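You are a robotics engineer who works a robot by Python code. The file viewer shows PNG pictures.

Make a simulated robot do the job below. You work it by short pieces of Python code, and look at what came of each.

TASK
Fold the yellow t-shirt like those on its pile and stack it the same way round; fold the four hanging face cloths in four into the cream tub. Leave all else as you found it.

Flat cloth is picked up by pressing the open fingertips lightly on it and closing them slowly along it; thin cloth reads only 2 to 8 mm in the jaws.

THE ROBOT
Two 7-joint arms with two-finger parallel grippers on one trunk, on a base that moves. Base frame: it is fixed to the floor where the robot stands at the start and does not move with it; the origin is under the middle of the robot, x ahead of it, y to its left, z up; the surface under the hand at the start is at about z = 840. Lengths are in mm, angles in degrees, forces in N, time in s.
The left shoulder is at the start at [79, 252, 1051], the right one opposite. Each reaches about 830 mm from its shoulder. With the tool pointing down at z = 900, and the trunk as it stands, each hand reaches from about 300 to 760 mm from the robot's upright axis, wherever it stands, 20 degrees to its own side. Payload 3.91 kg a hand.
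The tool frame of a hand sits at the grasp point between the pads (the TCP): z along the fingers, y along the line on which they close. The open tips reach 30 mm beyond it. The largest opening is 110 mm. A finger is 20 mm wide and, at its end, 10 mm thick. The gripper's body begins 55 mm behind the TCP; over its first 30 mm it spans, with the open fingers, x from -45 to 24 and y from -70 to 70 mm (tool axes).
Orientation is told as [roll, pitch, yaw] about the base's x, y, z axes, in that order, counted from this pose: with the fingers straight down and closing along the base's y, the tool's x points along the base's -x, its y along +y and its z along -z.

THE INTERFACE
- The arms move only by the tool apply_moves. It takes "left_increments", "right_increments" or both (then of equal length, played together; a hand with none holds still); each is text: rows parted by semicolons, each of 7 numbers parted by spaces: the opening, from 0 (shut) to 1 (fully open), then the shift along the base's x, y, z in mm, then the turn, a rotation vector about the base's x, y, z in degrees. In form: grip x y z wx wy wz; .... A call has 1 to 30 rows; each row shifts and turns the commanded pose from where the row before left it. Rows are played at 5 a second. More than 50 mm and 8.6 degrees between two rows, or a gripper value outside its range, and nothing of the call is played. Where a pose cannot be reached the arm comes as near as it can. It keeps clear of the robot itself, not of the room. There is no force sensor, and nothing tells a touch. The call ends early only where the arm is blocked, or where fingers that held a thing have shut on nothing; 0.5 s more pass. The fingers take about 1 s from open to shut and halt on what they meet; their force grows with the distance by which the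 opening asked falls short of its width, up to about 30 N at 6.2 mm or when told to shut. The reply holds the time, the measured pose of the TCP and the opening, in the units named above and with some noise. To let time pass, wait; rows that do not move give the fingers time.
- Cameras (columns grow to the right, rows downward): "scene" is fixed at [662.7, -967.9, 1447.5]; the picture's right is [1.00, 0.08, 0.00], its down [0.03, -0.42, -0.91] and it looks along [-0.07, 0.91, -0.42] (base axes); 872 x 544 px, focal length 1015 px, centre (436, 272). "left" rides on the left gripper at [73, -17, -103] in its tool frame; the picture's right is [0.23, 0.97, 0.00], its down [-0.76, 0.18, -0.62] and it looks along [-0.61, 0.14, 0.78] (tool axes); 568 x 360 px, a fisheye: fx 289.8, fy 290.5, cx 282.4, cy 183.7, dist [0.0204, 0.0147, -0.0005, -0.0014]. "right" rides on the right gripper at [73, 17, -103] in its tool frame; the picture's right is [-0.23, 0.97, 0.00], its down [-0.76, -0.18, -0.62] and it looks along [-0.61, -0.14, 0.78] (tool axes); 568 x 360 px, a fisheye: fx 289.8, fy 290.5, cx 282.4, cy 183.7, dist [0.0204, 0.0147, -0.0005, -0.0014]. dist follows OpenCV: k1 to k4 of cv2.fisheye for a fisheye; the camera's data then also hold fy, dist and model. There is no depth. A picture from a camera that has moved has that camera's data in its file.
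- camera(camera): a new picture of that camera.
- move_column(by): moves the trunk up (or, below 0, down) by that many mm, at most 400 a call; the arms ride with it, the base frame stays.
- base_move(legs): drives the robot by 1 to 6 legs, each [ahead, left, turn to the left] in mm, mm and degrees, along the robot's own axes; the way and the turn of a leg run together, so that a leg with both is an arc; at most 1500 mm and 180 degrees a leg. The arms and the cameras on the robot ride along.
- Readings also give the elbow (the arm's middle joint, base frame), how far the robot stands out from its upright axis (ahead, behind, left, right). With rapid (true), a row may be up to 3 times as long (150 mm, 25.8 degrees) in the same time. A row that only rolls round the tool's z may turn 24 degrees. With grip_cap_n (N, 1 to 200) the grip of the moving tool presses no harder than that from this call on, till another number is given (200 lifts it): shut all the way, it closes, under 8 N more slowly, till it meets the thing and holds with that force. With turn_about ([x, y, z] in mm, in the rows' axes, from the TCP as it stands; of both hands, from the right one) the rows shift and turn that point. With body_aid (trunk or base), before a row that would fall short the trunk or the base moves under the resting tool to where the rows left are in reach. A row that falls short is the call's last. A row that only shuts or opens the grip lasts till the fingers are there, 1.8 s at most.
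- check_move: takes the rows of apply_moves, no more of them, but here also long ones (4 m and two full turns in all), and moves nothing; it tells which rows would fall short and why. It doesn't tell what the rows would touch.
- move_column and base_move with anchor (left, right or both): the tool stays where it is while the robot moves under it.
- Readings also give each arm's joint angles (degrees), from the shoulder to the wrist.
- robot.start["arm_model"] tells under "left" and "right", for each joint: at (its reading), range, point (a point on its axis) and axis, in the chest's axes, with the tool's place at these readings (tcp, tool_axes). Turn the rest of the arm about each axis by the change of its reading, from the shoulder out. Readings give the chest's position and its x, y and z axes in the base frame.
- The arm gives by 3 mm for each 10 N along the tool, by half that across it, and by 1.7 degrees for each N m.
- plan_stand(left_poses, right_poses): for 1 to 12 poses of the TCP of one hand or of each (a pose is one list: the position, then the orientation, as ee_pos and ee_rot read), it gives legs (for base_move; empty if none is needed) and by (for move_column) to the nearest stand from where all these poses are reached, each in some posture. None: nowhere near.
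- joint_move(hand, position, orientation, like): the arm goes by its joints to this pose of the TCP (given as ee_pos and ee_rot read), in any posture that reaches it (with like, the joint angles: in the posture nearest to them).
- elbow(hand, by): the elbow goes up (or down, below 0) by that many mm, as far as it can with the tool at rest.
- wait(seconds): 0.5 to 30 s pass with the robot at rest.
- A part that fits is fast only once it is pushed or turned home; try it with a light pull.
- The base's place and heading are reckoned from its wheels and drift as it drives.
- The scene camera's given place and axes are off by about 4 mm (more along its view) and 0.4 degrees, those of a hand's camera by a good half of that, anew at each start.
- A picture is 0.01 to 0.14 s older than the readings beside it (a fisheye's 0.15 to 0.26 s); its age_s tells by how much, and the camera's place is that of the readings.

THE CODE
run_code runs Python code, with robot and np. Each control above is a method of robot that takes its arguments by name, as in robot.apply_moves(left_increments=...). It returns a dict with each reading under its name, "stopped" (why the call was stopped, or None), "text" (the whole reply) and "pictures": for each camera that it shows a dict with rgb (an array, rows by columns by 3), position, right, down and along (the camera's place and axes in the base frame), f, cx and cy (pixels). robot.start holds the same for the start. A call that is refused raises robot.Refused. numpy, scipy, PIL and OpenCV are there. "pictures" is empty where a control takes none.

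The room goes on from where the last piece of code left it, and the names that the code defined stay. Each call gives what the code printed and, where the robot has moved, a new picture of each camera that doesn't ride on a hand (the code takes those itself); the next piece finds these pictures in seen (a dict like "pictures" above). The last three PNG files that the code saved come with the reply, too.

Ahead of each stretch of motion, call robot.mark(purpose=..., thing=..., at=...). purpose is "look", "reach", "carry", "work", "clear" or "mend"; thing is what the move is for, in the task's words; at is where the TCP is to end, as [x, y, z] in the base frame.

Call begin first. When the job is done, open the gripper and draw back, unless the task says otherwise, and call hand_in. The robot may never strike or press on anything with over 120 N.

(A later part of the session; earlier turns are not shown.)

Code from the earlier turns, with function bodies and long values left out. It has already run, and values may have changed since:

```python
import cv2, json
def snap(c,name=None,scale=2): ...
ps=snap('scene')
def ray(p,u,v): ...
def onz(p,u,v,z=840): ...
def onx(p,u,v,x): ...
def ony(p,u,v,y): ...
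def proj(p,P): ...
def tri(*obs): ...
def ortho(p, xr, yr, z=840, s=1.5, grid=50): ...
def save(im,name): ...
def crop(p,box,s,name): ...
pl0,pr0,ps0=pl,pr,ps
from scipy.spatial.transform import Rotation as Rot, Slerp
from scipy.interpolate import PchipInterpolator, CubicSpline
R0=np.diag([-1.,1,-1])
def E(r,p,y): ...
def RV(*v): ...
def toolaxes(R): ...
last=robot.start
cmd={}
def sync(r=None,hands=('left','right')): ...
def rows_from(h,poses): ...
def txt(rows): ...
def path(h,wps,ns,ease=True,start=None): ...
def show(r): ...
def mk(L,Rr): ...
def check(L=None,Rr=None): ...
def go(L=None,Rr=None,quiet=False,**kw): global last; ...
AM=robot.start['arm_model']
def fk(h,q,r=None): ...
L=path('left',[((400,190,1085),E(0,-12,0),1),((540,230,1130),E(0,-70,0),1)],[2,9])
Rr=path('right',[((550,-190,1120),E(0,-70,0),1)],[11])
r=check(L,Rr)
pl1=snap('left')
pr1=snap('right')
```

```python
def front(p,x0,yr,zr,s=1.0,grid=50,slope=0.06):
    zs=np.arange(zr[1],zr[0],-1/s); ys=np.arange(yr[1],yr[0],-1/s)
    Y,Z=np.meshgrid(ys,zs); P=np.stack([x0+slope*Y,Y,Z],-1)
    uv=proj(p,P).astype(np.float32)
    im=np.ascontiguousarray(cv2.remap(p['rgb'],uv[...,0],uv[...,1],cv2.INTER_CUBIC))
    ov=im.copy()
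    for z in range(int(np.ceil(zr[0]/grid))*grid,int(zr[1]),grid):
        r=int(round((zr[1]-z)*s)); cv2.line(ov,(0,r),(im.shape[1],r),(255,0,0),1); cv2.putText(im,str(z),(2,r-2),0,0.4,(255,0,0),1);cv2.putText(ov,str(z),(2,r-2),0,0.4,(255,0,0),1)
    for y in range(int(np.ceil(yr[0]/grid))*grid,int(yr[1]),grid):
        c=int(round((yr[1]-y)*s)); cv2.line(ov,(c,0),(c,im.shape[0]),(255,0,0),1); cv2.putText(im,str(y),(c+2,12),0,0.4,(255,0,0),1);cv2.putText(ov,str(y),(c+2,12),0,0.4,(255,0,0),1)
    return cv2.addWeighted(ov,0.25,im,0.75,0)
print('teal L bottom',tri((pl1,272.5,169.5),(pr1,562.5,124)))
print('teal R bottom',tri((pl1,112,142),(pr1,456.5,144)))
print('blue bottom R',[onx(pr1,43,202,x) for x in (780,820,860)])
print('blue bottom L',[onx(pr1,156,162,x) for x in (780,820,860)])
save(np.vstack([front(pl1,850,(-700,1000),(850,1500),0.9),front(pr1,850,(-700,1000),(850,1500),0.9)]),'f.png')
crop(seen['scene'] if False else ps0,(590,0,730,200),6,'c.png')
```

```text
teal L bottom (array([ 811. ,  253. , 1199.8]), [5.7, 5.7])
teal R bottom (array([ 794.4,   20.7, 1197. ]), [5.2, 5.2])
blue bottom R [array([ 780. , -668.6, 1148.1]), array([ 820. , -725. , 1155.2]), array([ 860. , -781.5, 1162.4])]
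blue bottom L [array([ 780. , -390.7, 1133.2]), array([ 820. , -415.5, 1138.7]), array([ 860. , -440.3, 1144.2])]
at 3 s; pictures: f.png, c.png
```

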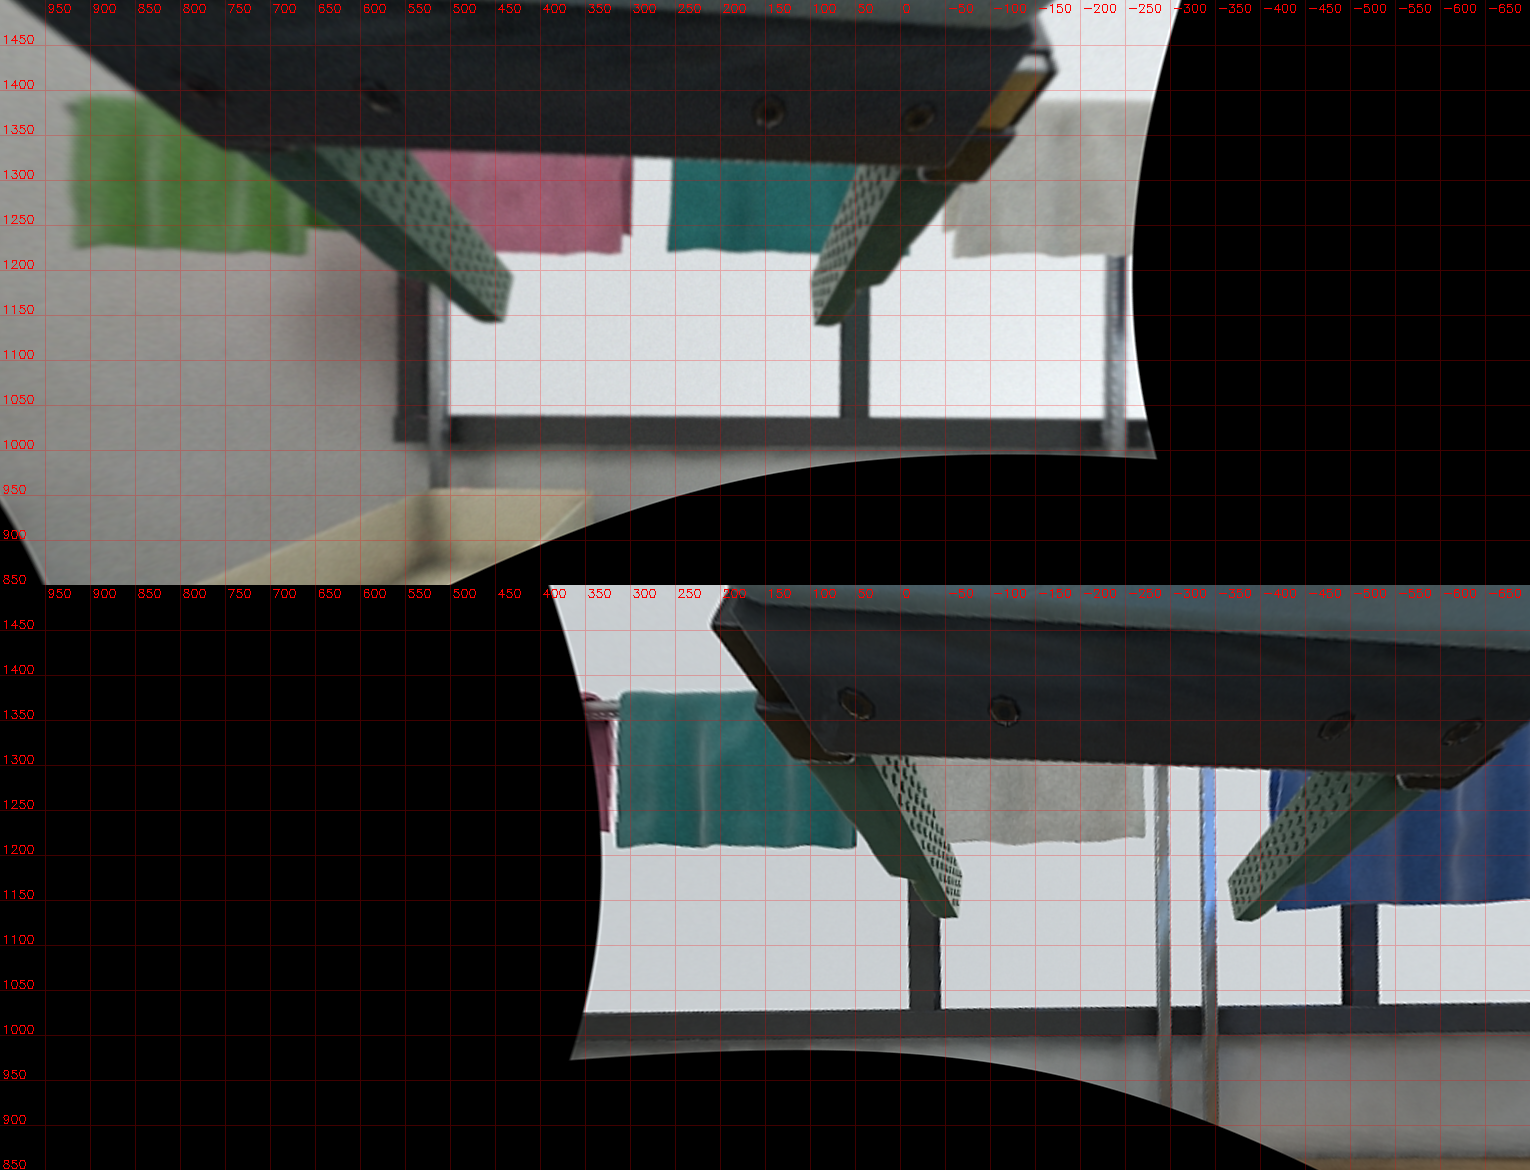

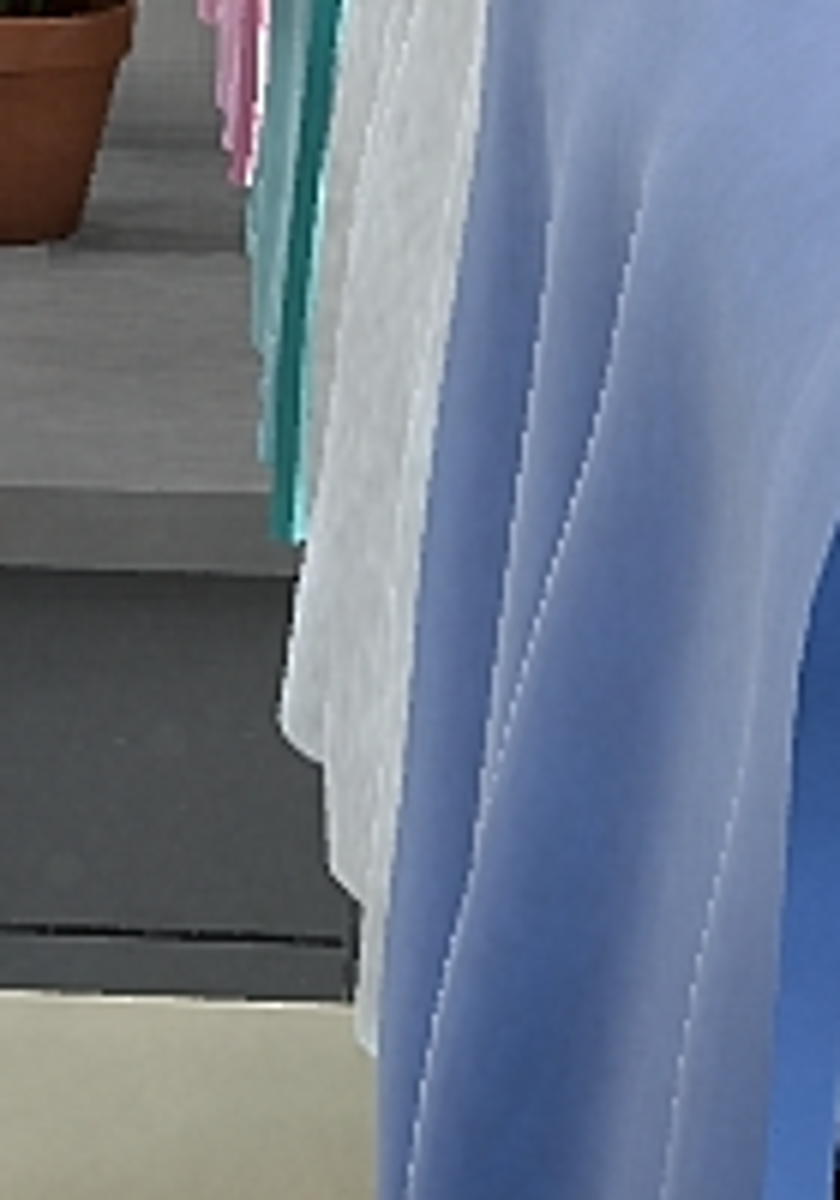

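```python
L=path('left',[((450,185,1010),E(0,-25,-35),0.6),((408,147,905),E(0,0,-63),36/110)],[7,6])
Rr=path('right',[((500,-185,1010),E(0,-25,-52),0.6),((476,-180,905),E(0,0,-94),36/110)],[8,7])
for h,P in (('left',L),('right',Rr)):
    rw=rows_from(h,P); print(np.linalg.norm(rw[:,1:4],axis=1).max(),np.linalg.norm(rw[:,4:],axis=1).max())
L2=L+path('left',[((560,140,1020),E(0,10,-63),0),((700,130,890),E(0,20,-63),0)],[5,5],start=list(L[-1]))
R2=Rr+path('right',[((530,-183,920),E(0,10,-94),0),((590,-187,890),E(0,20,-94),0)],[5,5],start=list(Rr[-1]))
check(L2,R2)
for lp,rp in [([[880,115,870,0,0,-120]],[[765,-200,870,0,0,-94]]),([[880,115,870,0,-30,-36]],[[765,-200,870,0,0,-94]])]:
    r=robot.plan_stand(left_poses=lp,right_poses=rp); print(r['text'])
save(np.vstack([front(pl1,797,(-400,1000),(1100,1450),1.1),front(pr1,797,(-400,1000),(1100,1450),1.1)]),'f.png')
```

```text
25.753424386524003 8.959456239364519
17.057707520390714 9.268924806127352
left hand would fall short: row 22, 23, 24, 25 (row 22: the arm is stretched; short by 31.0 mm and 1.0 degrees; no clear posture reaches the last pose from here; it does with the base 100.0 mm ahead and 0.0 to the left; it does with the tool turned by [-10.0, -27.0, -7.0] degrees about the base axes; with body_aid the robot looks for a place from which the rows are in reach)
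legs: [[225.0, 150.0, 0.0], [0.0, 0.0, -15.0]]
by: 0.0
legs: [[225.0, 75.0, 0.0]]
by: 0.0
at 3 s; pictures: scene, f.png
```

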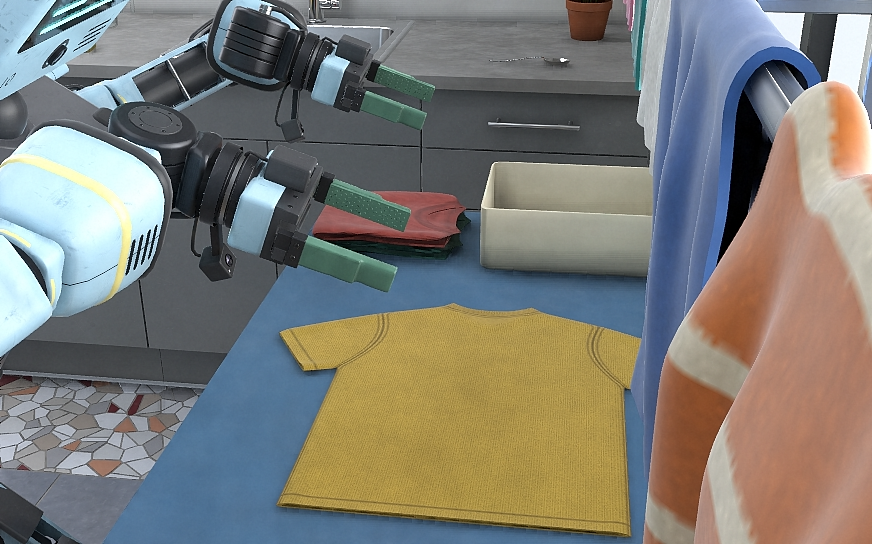

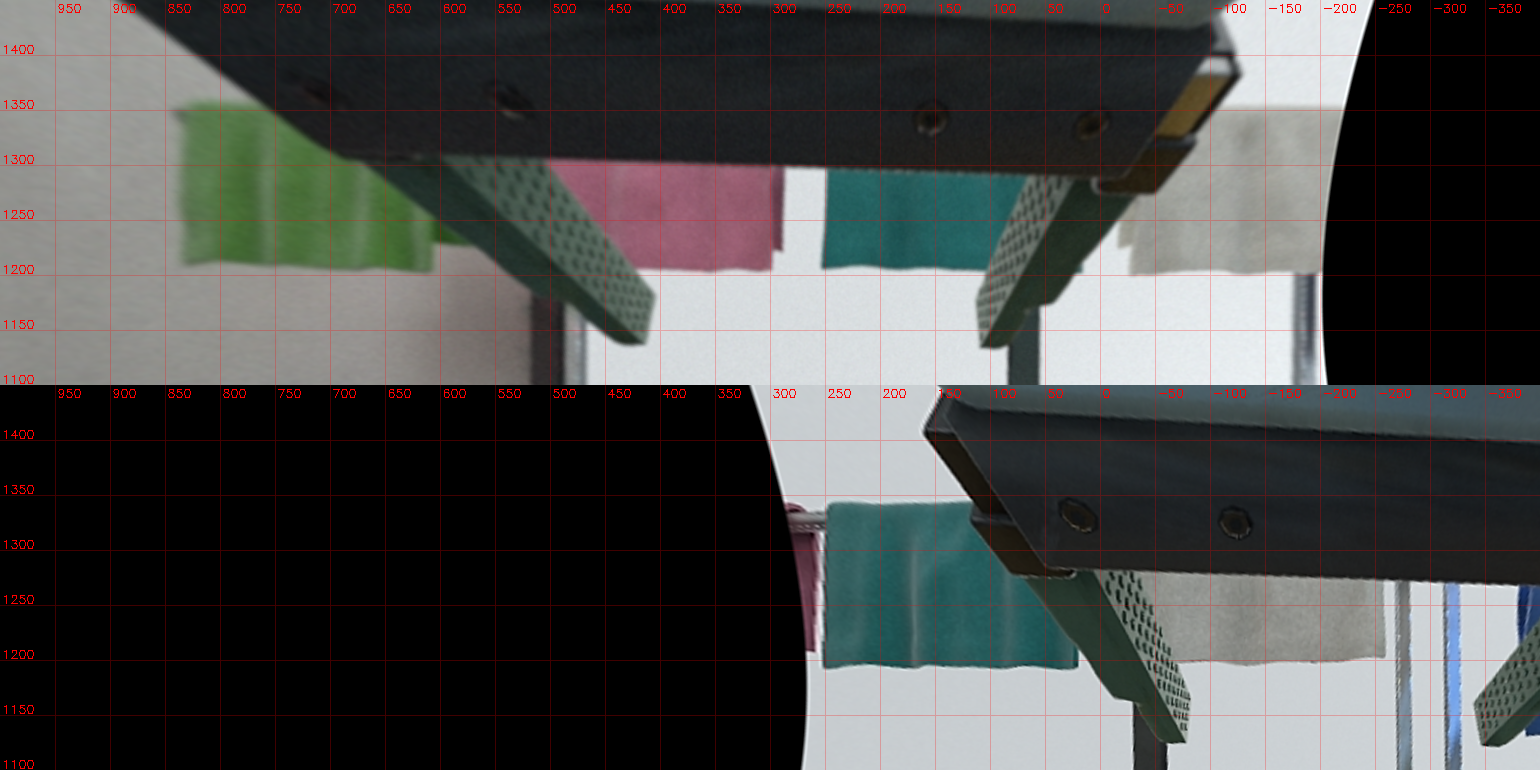

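```python
print('foot',onz(pl0,379,49,0))
for uv in [(420,80),(465,117),(100,6),(145,1),(70,7)]:
    print(uv,[onz(pl0,*uv,z).round().tolist() for z in (0,300,600,780)])
print('edge',[onz(pl0,*uv,840).round().tolist() for uv in [(10,7),(100,11),(200,27),(300,55),(400,95),(526,156)]])
print('apron',[onx(pl0,*uv,345).round().tolist() for uv in [(200,22),(300,49)]])
crop(pl0,(0,0,568,170),3,'a.png')
crop(ps0,(0,230,260,544),4,'b.png')
ps1=snap('scene','s.png')
print(last['stands out'])
```

```text
foot [397.9 580.    0. ]
(420, 80) [[467.0, 815.0, 0.0], [413.0, 644.0, 300.0], [360.0, 473.0, 600.0], [328.0, 370.0, 780.0]]
(465, 117) [[557.0, 1147.0, 0.0], [481.0, 892.0, 300.0], [405.0, 636.0, 600.0], [359.0, 483.0, 780.0]]
(100, 6) [[422.0, -608.0, 0.0], [380.0, -418.0, 300.0], [338.0, -229.0, 600.0], [313.0, -115.0, 780.0]]
(145, 1) [[392.0, -393.0, 0.0], [358.0, -258.0, 300.0], [324.0, -123.0, 600.0], [303.0, -42.0, 780.0]]
(70, 7) [[427.0, -771.0, 0.0], [384.0, -540.0, 300.0], [341.0, -309.0, 600.0], [315.0, -171.0, 780.0]]
edge [[303.0, -239.0, 840.0], [311.0, -77.0, 840.0], [320.0, 57.0, 840.0], [331.0, 178.0, 840.0], [346.0, 318.0, 840.0], [366.0, 610.0, 840.0]]
apron [[345.0, 11.0, 658.0], [345.0, 187.0, 734.0]]
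[580.0, 310.0, 580.0, 550.0]
at 3 s; pictures: a.png, b.png, s.png
```

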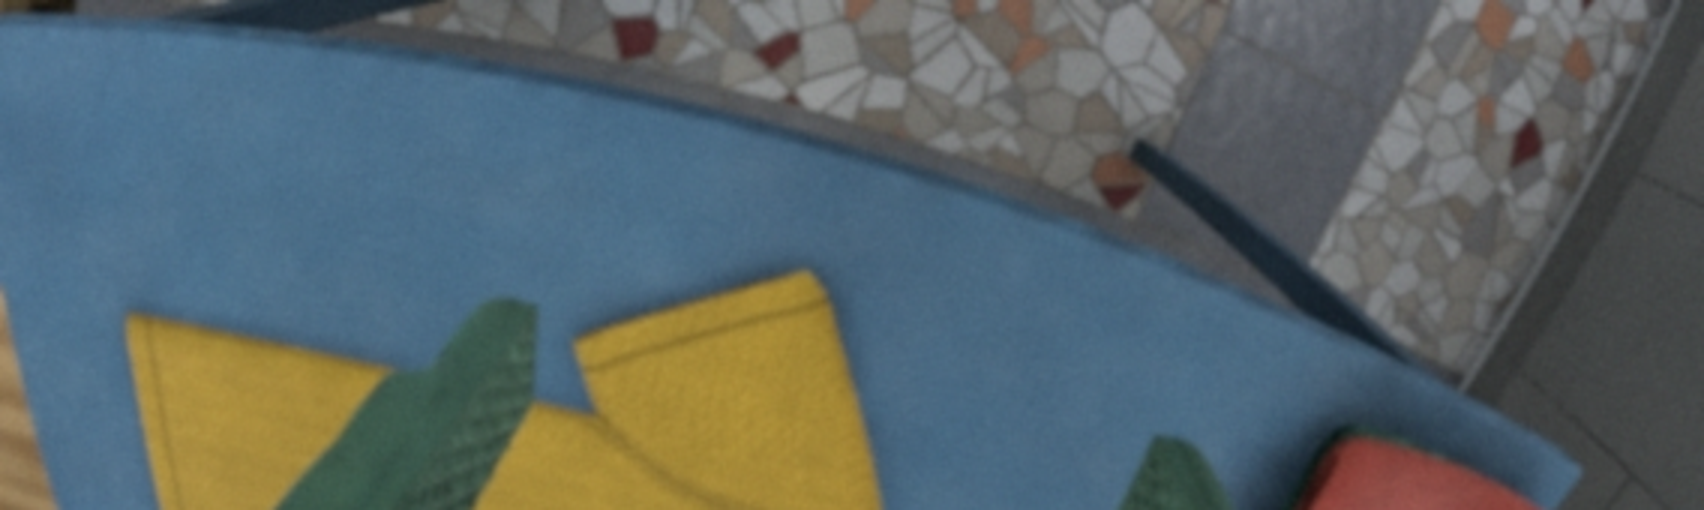

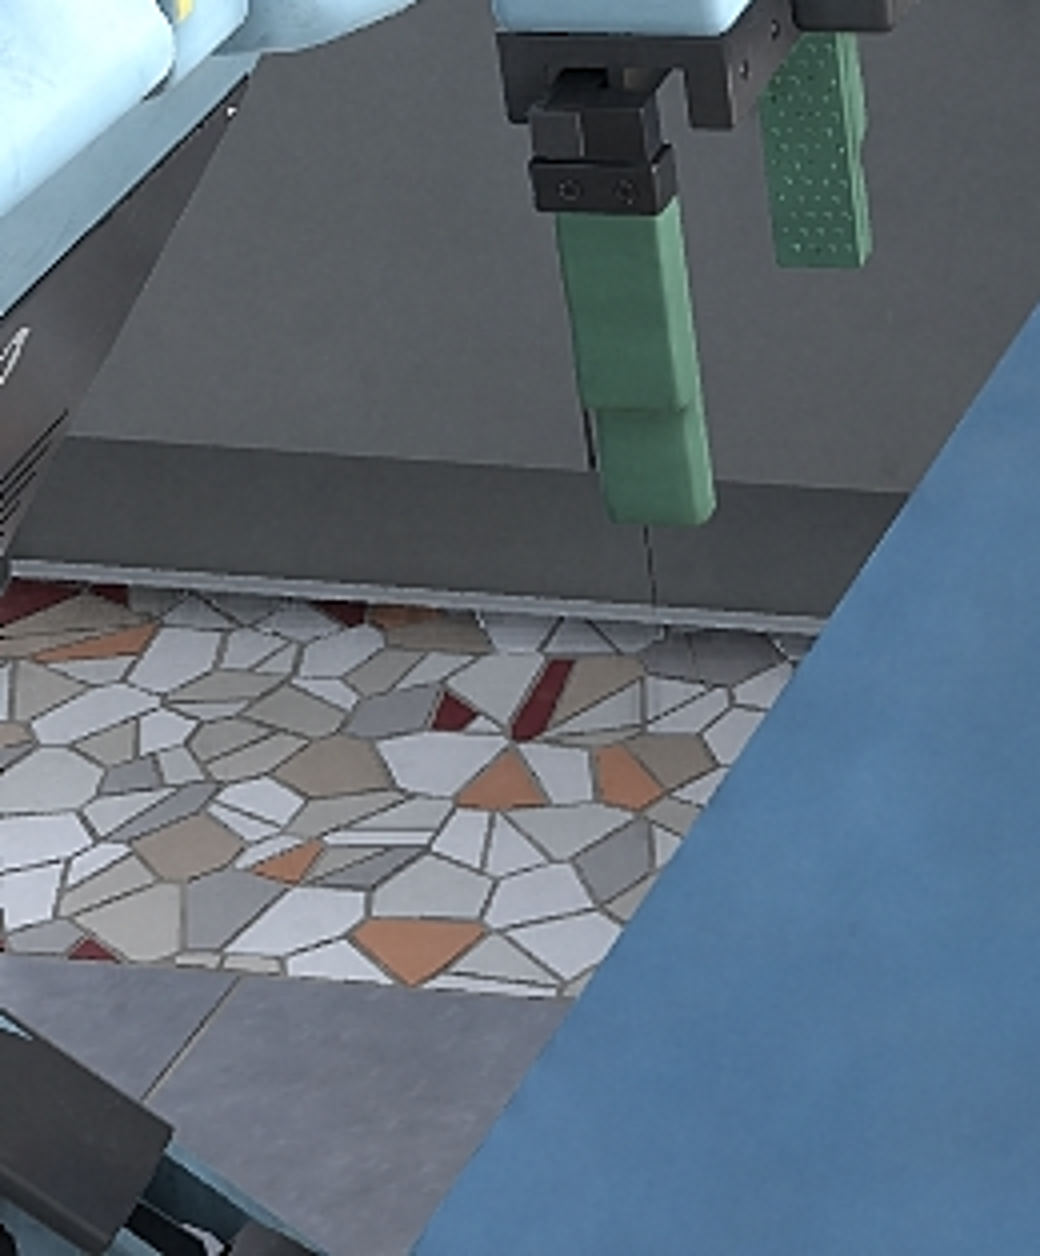

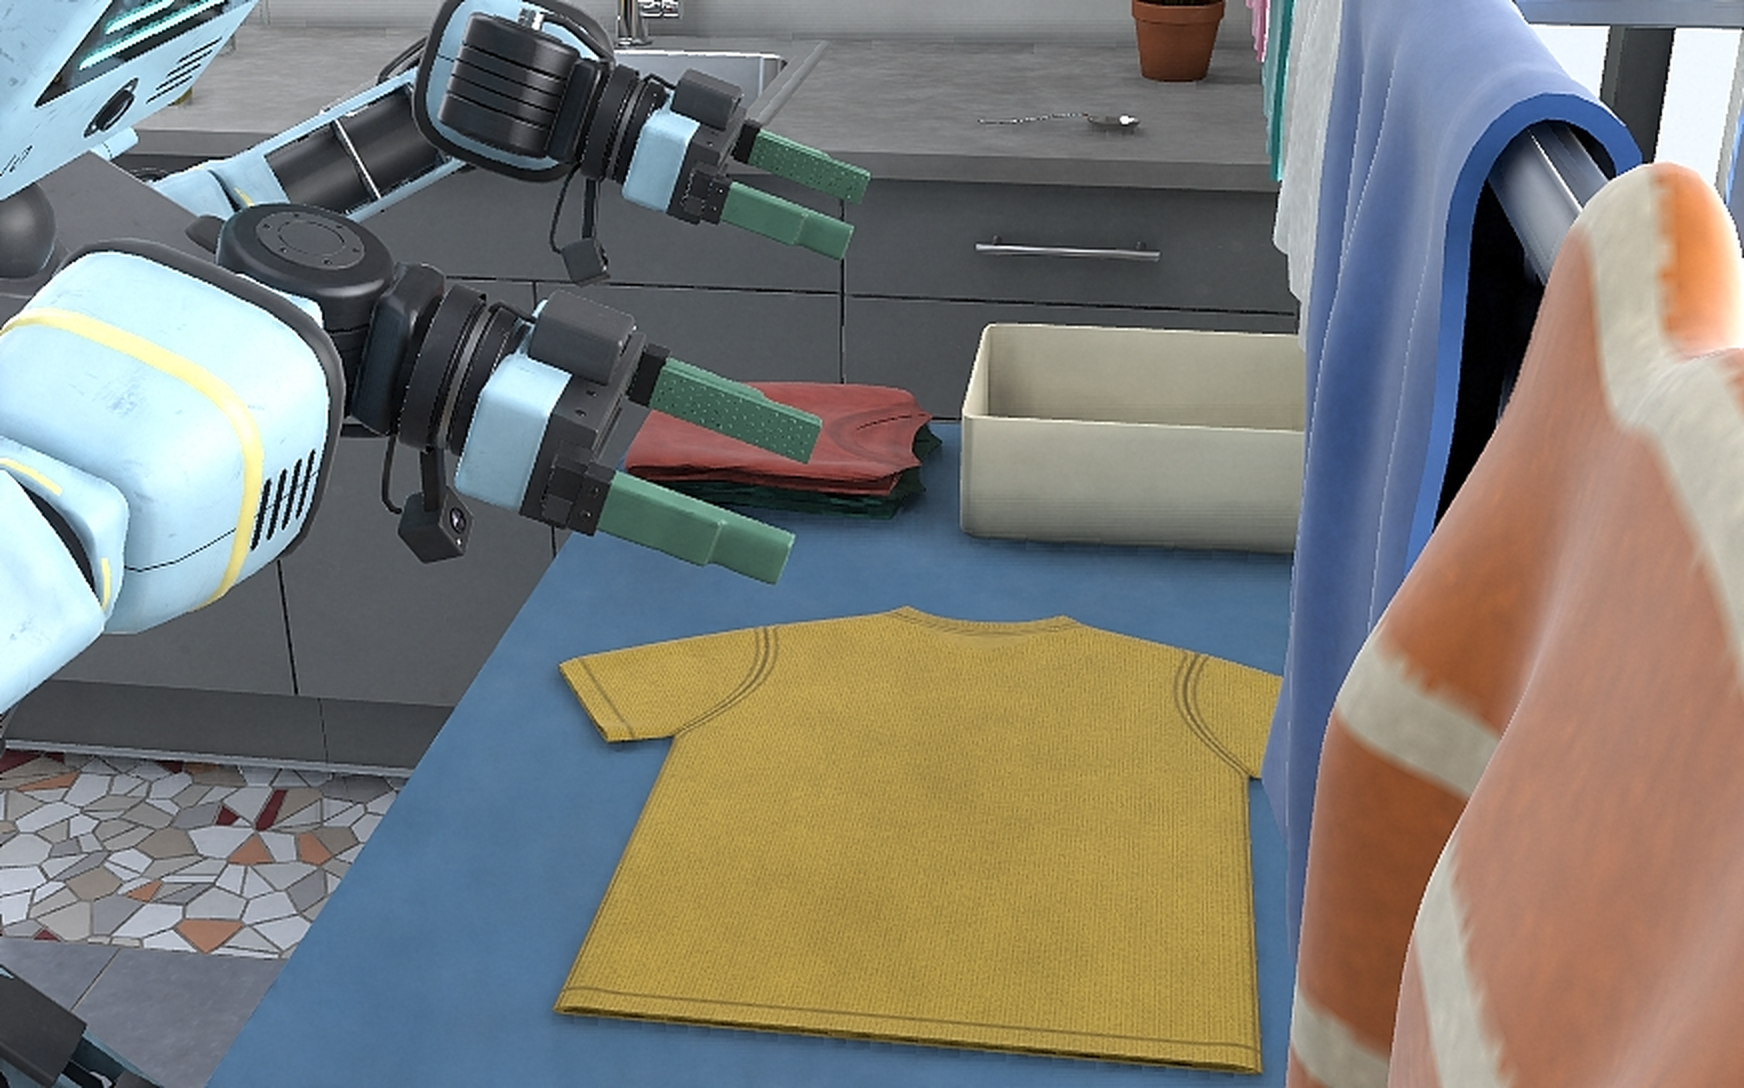

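```python
robot.mark(purpose='reach',thing='yellow t-shirt (near sleeve and hem corner)',at=[408,147,905])
L=path('left',[((450,185,1010),E(0,-25,-35),0.6),((408,147,910),E(0,0,-63),36/110)],[9,6])
Rr=path('right',[((500,-185,1010),E(0,-25,-52),0.6),((476,-180,910),E(0,0,-94),36/110)],[9,8])
check(L,Rr)
go(L,Rr)
pl2=snap('left');pr2=snap('right')
```

```text
every row is in reach
t=6.8 
 left pos [407.5, 147.4, 910.4] rot [-0.2, 0.0, -63.0] w 35.0  err [-0.5  0.4  0.4] j [134, 41, -92, 125, 99, -89, 20]
 right pos [475.1, -180.0, 909.6] rot [0.0, -0.2, -94.3] w 35.2  err [-0.9  0.  -0.4] j [135, 43, -96, 112, -81, 89, -16] 
 stopped: None chest [61.9, 0.2, 1062.3] base [-2.4, -1.1, 0.3]
at 7 s; pictures: scene, left.png, right.png
```

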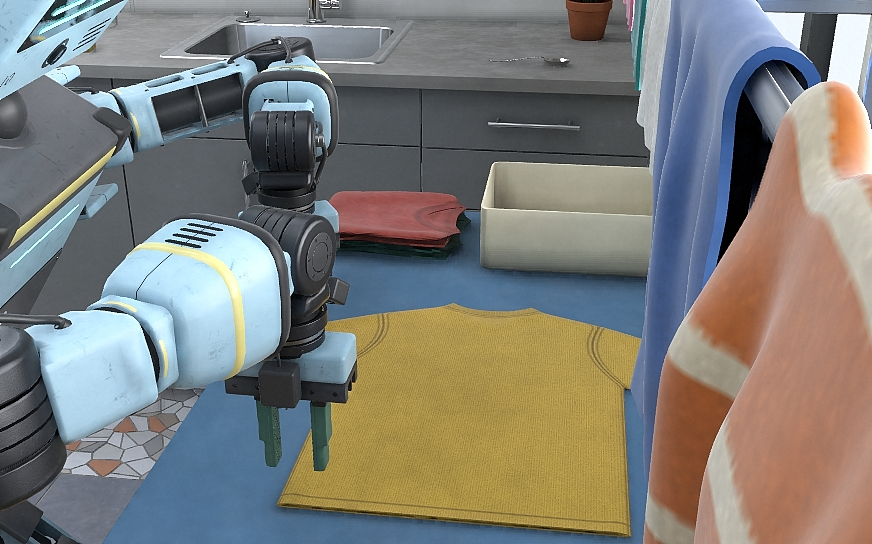

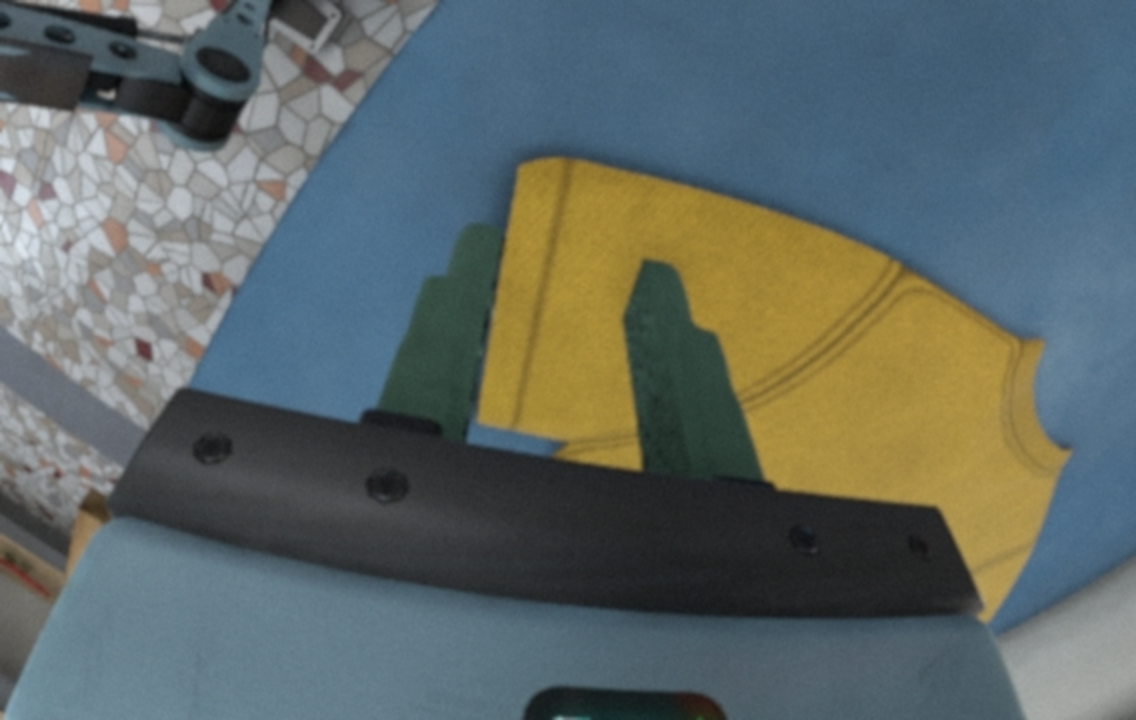

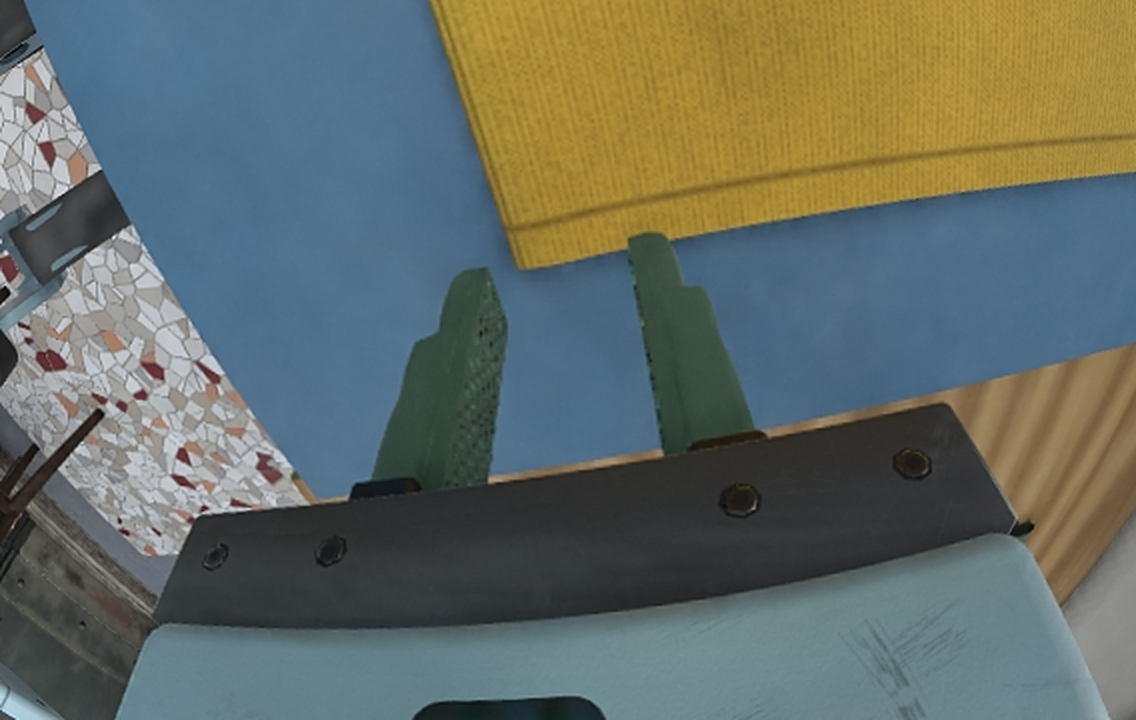

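```python
for nm,p,uv in [('Lknee',pl2,(110,33)),('Lknee2',pl2,(100,65)),('Lfoot',pl2,(160,15)),('Rknee',pr2,(12,128)),('Rshin',pr2,(58,100)),('Rtop',pr2,(15,22))]:
    print(nm,[onz(p,*uv,z).round().tolist() for z in (0,100,300,500,700)])
print('hem corner',onz(pr2,260,134.5,843),'side',onz(pr2,215,0,843),'hem',onz(pr2,567,86,843))
print('sleeve tip',onz(pl2,259,82,843),onz(pl2,285,78,843),'cuff low',onz(pl2,238.5,211,843))
print(tri((pr2,260,134.5),(pr0,296.5,106.5)),tri((pl2,238.5,211),(pl0,191.5,114)))
crop(pl2,(0,0,230,130),6,'a.png');crop(pr2,(0,0,130,280),4,'b.png')
```

```text
Lknee [[-65.0, -282.0, 0.0], [-23.0, -234.0, 100.0], [61.0, -138.0, 300.0], [145.0, -42.0, 500.0], [228.0, 54.0, 700.0]]
Lknee2 [[-49.0, -421.0, 0.0], [-8.0, -359.0, 100.0], [72.0, -236.0, 300.0], [153.0, -112.0, 500.0], [233.0, 11.0, 700.0]]
Lfoot [[76.0, -119.0, 0.0], [104.0, -87.0, 100.0], [160.0, -23.0, 300.0], [216.0, 41.0, 500.0], [272.0, 105.0, 700.0]]
Rknee [[-962.0, -115.0, 0.0], [-817.0, -114.0, 100.0], [-529.0, -113.0, 300.0], [-240.0, -112.0, 500.0], [49.0, -110.0, 700.0]]
Rshin [[-544.0, -137.0, -0.0], [-441.0, -134.0, 100.0], [-235.0, -129.0, 300.0], [-29.0, -123.0, 500.0], [177.0, -117.0, 700.0]]
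Rtop [[-544.0, 266.0, 0.0], [-441.0, 229.0, 100.0], [-235.0, 155.0, 300.0], [-29.0, 81.0, 500.0], [177.0, 7.0, 700.0]]
hem corner [ 456. -193.  843.] side [ 461.  -103.9  843. ] hem [ 705.3 -210.2  843. ]
sleeve tip [384.7 151.8 843. ] [395.2 163.9 843. ] cuff low [437.   55.7 843. ]
(array([ 456.1, -191.6,  844.7]), [0.6, 0.6]) (array([434.8,  58. , 845. ]), [1.1, 1.1])
at 7 s; pictures: a.png, b.png
```

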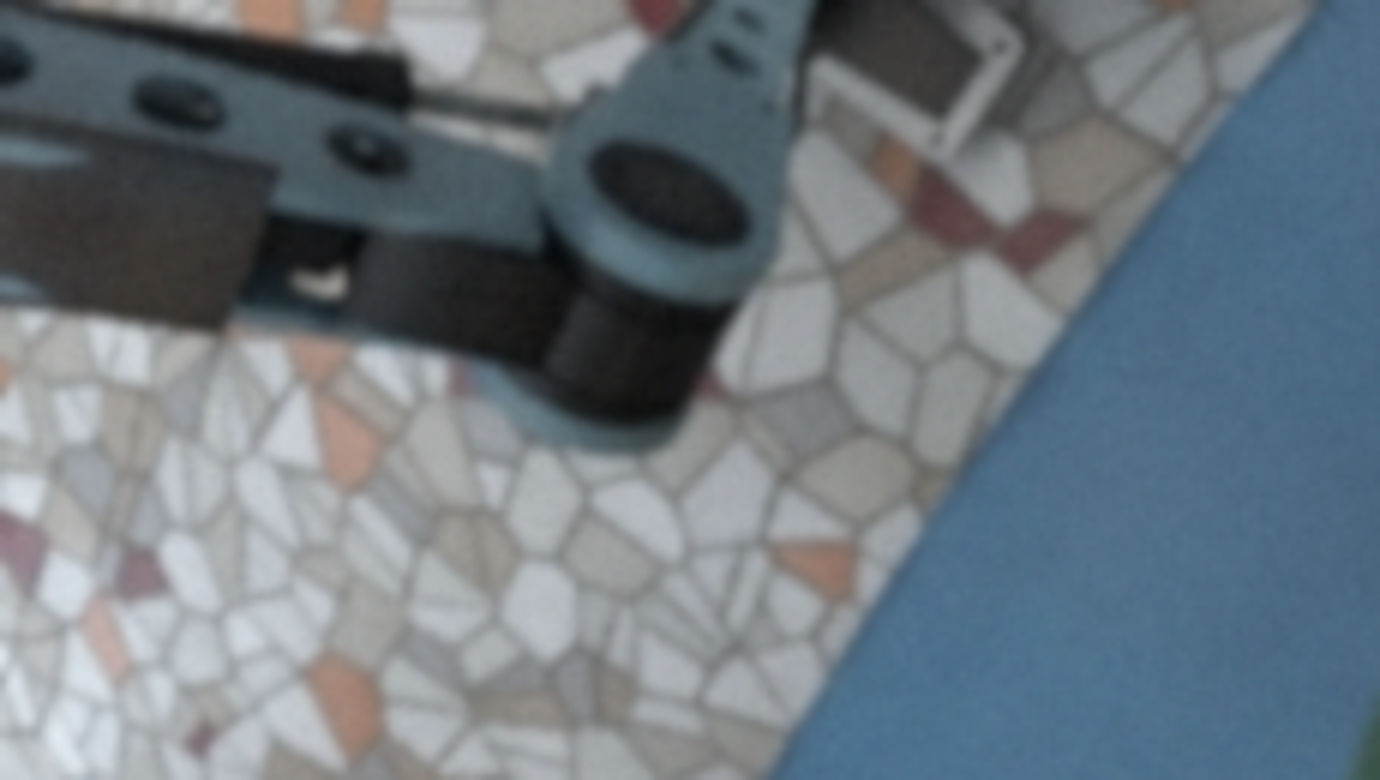

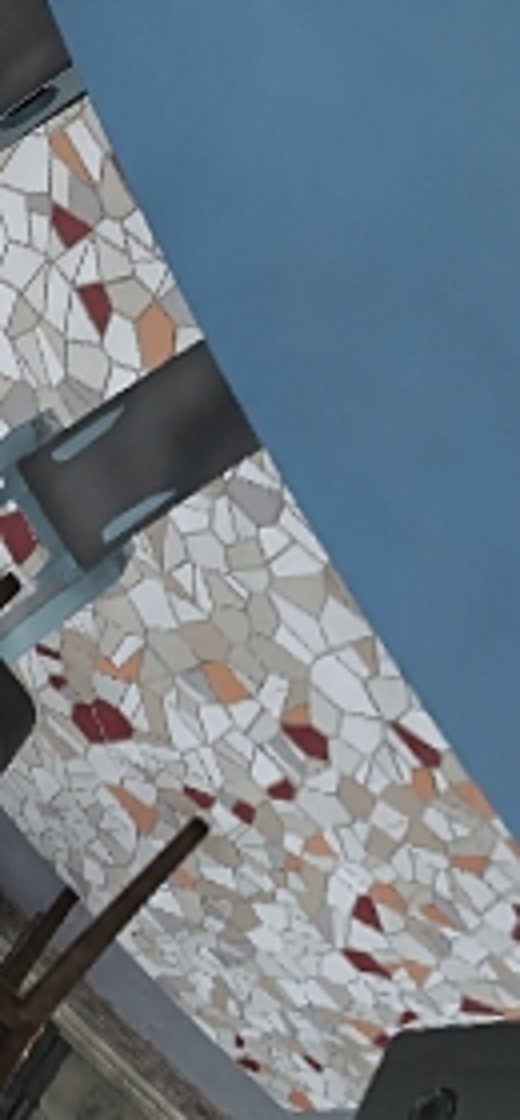

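```python
robot.mark(purpose='reach',thing='yellow t-shirt (near sleeve and hem corner)',at=[406.5,148,869])
g=36/110
L=path('left',[((406.5,148,869),E(0,0,-62),g)],[4])
Rr=path('right',[((475,-179,869),E(0,0,-94),g)],[4])
go(L,Rr)
def readz(n=8):
    a=[]
    for i in range(n):
        r=robot.camera(camera='scene')
        if 'left_ee_pos' not in r: print(r.keys()); return
        a.append(r['left_ee_pos']+r['right_ee_pos'])
    a=np.array(a).mean(0); print('mean err',a[:3]-cmd['left'][0],a[3:]-cmd['right'][0])
readz()
pl3=snap('left');pr3=snap('right')
```

```text
t=7.9 
 left pos [406.6, 147.6, 875.1] rot [0.7, -0.2, -62.1] w 35.2  err [ 0.1 -0.4  6.1] j [130, 41, -96, 126, 93, -86, 22]
 right pos [474.2, -179.0, 869.3] rot [0.2, -0.2, -94.1] w 35.2  err [-0.8  0.   0.3] j [131, 42, -100, 113, -86, 84, -16] 
 stopped: None chest [60.9, -0.1, 1064.2] base [-2.4, -1.1, 0.3]
dict_keys(['stopped', 'text', 'taken', 'pictures'])
at 8 s; pictures: scene, left.png, right.png
```

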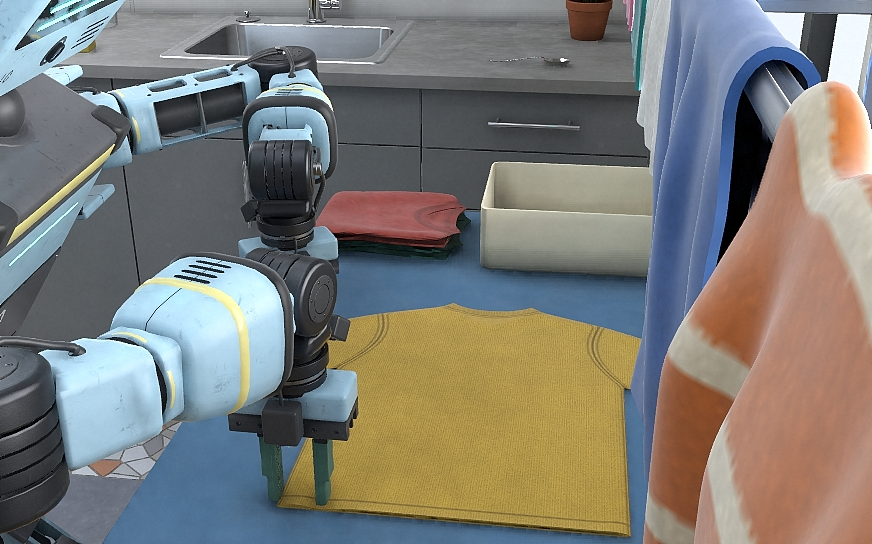

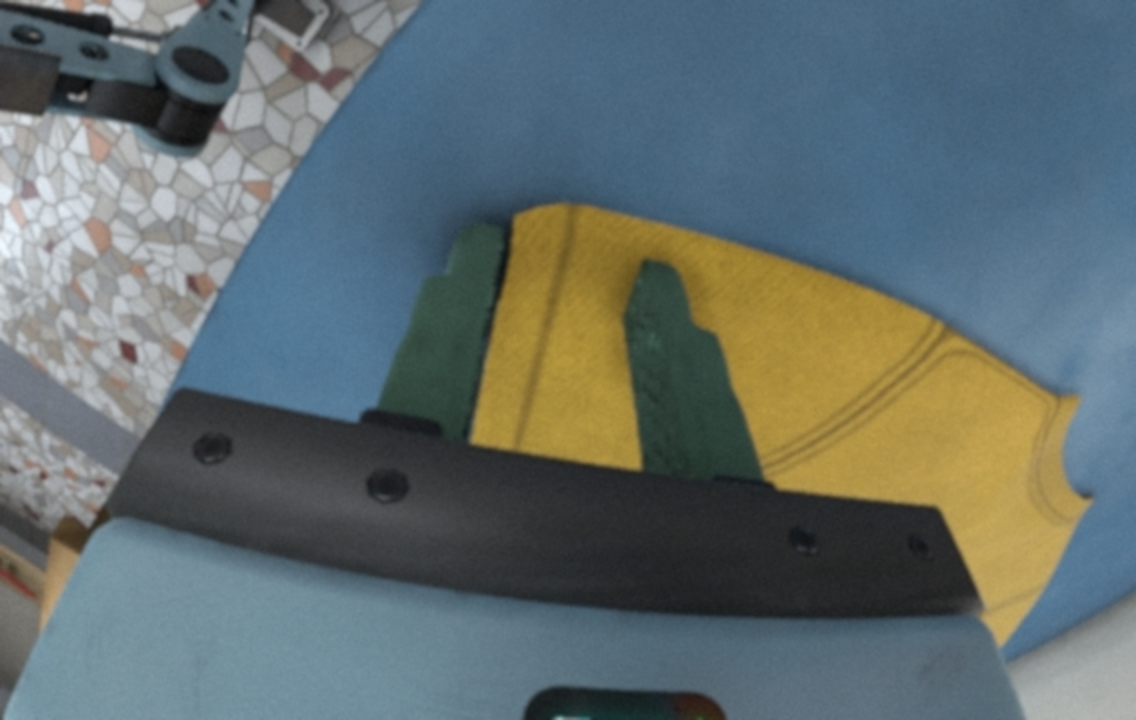

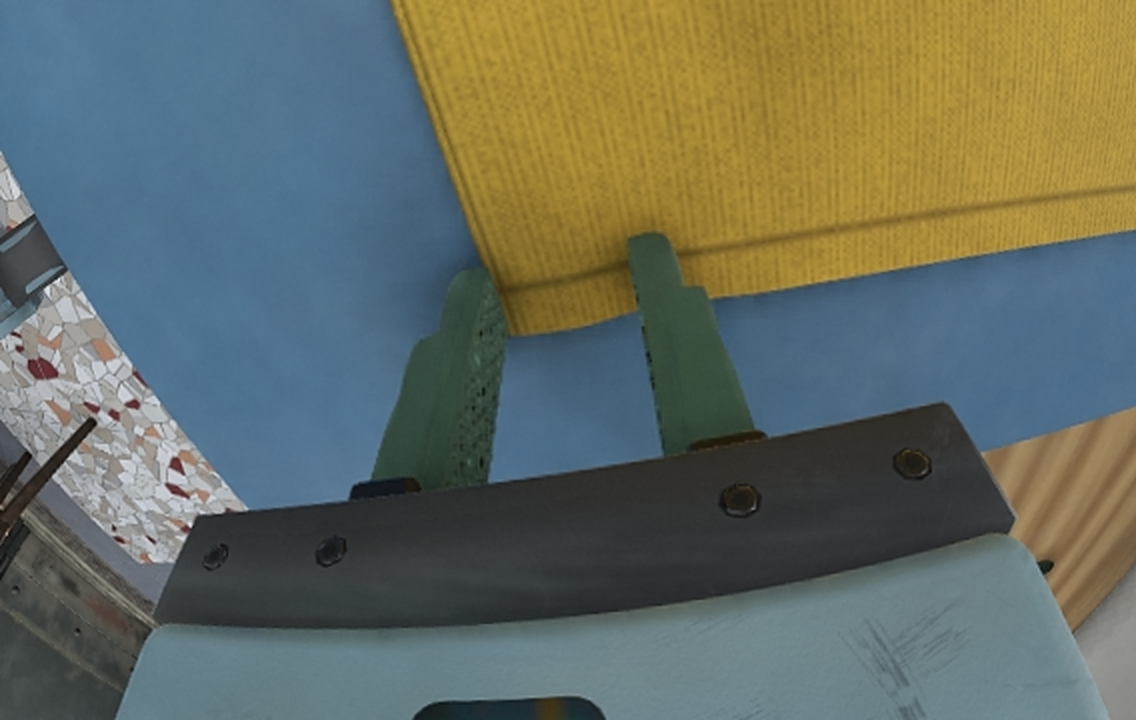

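```python
L=path('left',[((406.5,148,873.5),E(0,0,-62),g)],[1])
Rr=path('right',[((475,-178.5,867),E(0,0,-94),g)],[1])
r=go(L,Rr)
```

```text
t=8.5 
 left pos [406.5, 147.6, 875.4] rot [0.6, -0.1, -62.2] w 35.2  err [ 0.  -0.4  1.9] j [130, 41, -96, 126, 94, -86, 22]
 right pos [474.3, -178.9, 868.9] rot [0.4, -0.2, -94.2] w 35.2  err [-0.7 -0.4  1.9] j [131, 42, -100, 113, -86, 84, -16] 
 stopped: None chest [60.9, 0.0, 1064.0] base [-2.4, -1.1, 0.3]
at 9 s; pictures: scene
```

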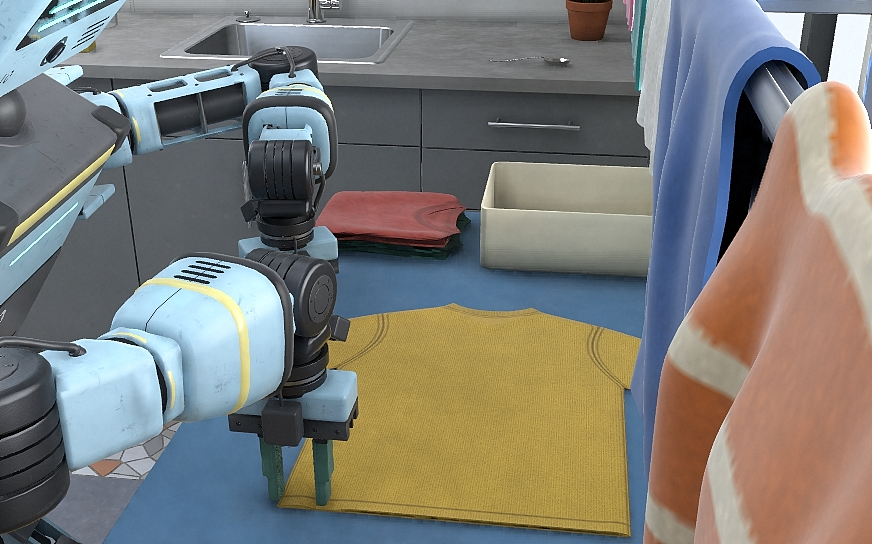

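```python
robot.mark(purpose='work',thing='yellow t-shirt (pinch near side)',at=[419,155,874])
aL=np.array([np.cos(np.radians(28)),np.sin(np.radians(28)),0]); ew=np.array([0.998,-0.062,0]); es=np.array([0.062,0.998,0])
L=path('left',[(cmd['left'][0]+14*aL,None,0)],[8],ease=False)
Rr=path('right',[(cmd['right'][0]+14*ew,None,0)],[8],ease=False)
r=go(L+[L[-1]],Rr+[Rr[-1]])
pl3=snap('left');pr3=snap('right')
```

```text
t=10.4 
 left pos [417.7, 153.7, 875.8] rot [0.0, 0.0, -62.3] w 3.5  err [-1.2 -0.9  2.3] j [130, 42, -96, 124, 94, -86, 19]
 right pos [487.8, -179.2, 869.0] rot [0.3, 0.0, -93.9] w 4.8  err [-1.2  0.2  2. ] j [131, 42, -99, 110, -86, 84, -18] 
 stopped: None chest [60.7, 0.1, 1064.0] base [-2.5, -1.1, 0.3]
at 11 s; pictures: scene, left.png, right.png
```

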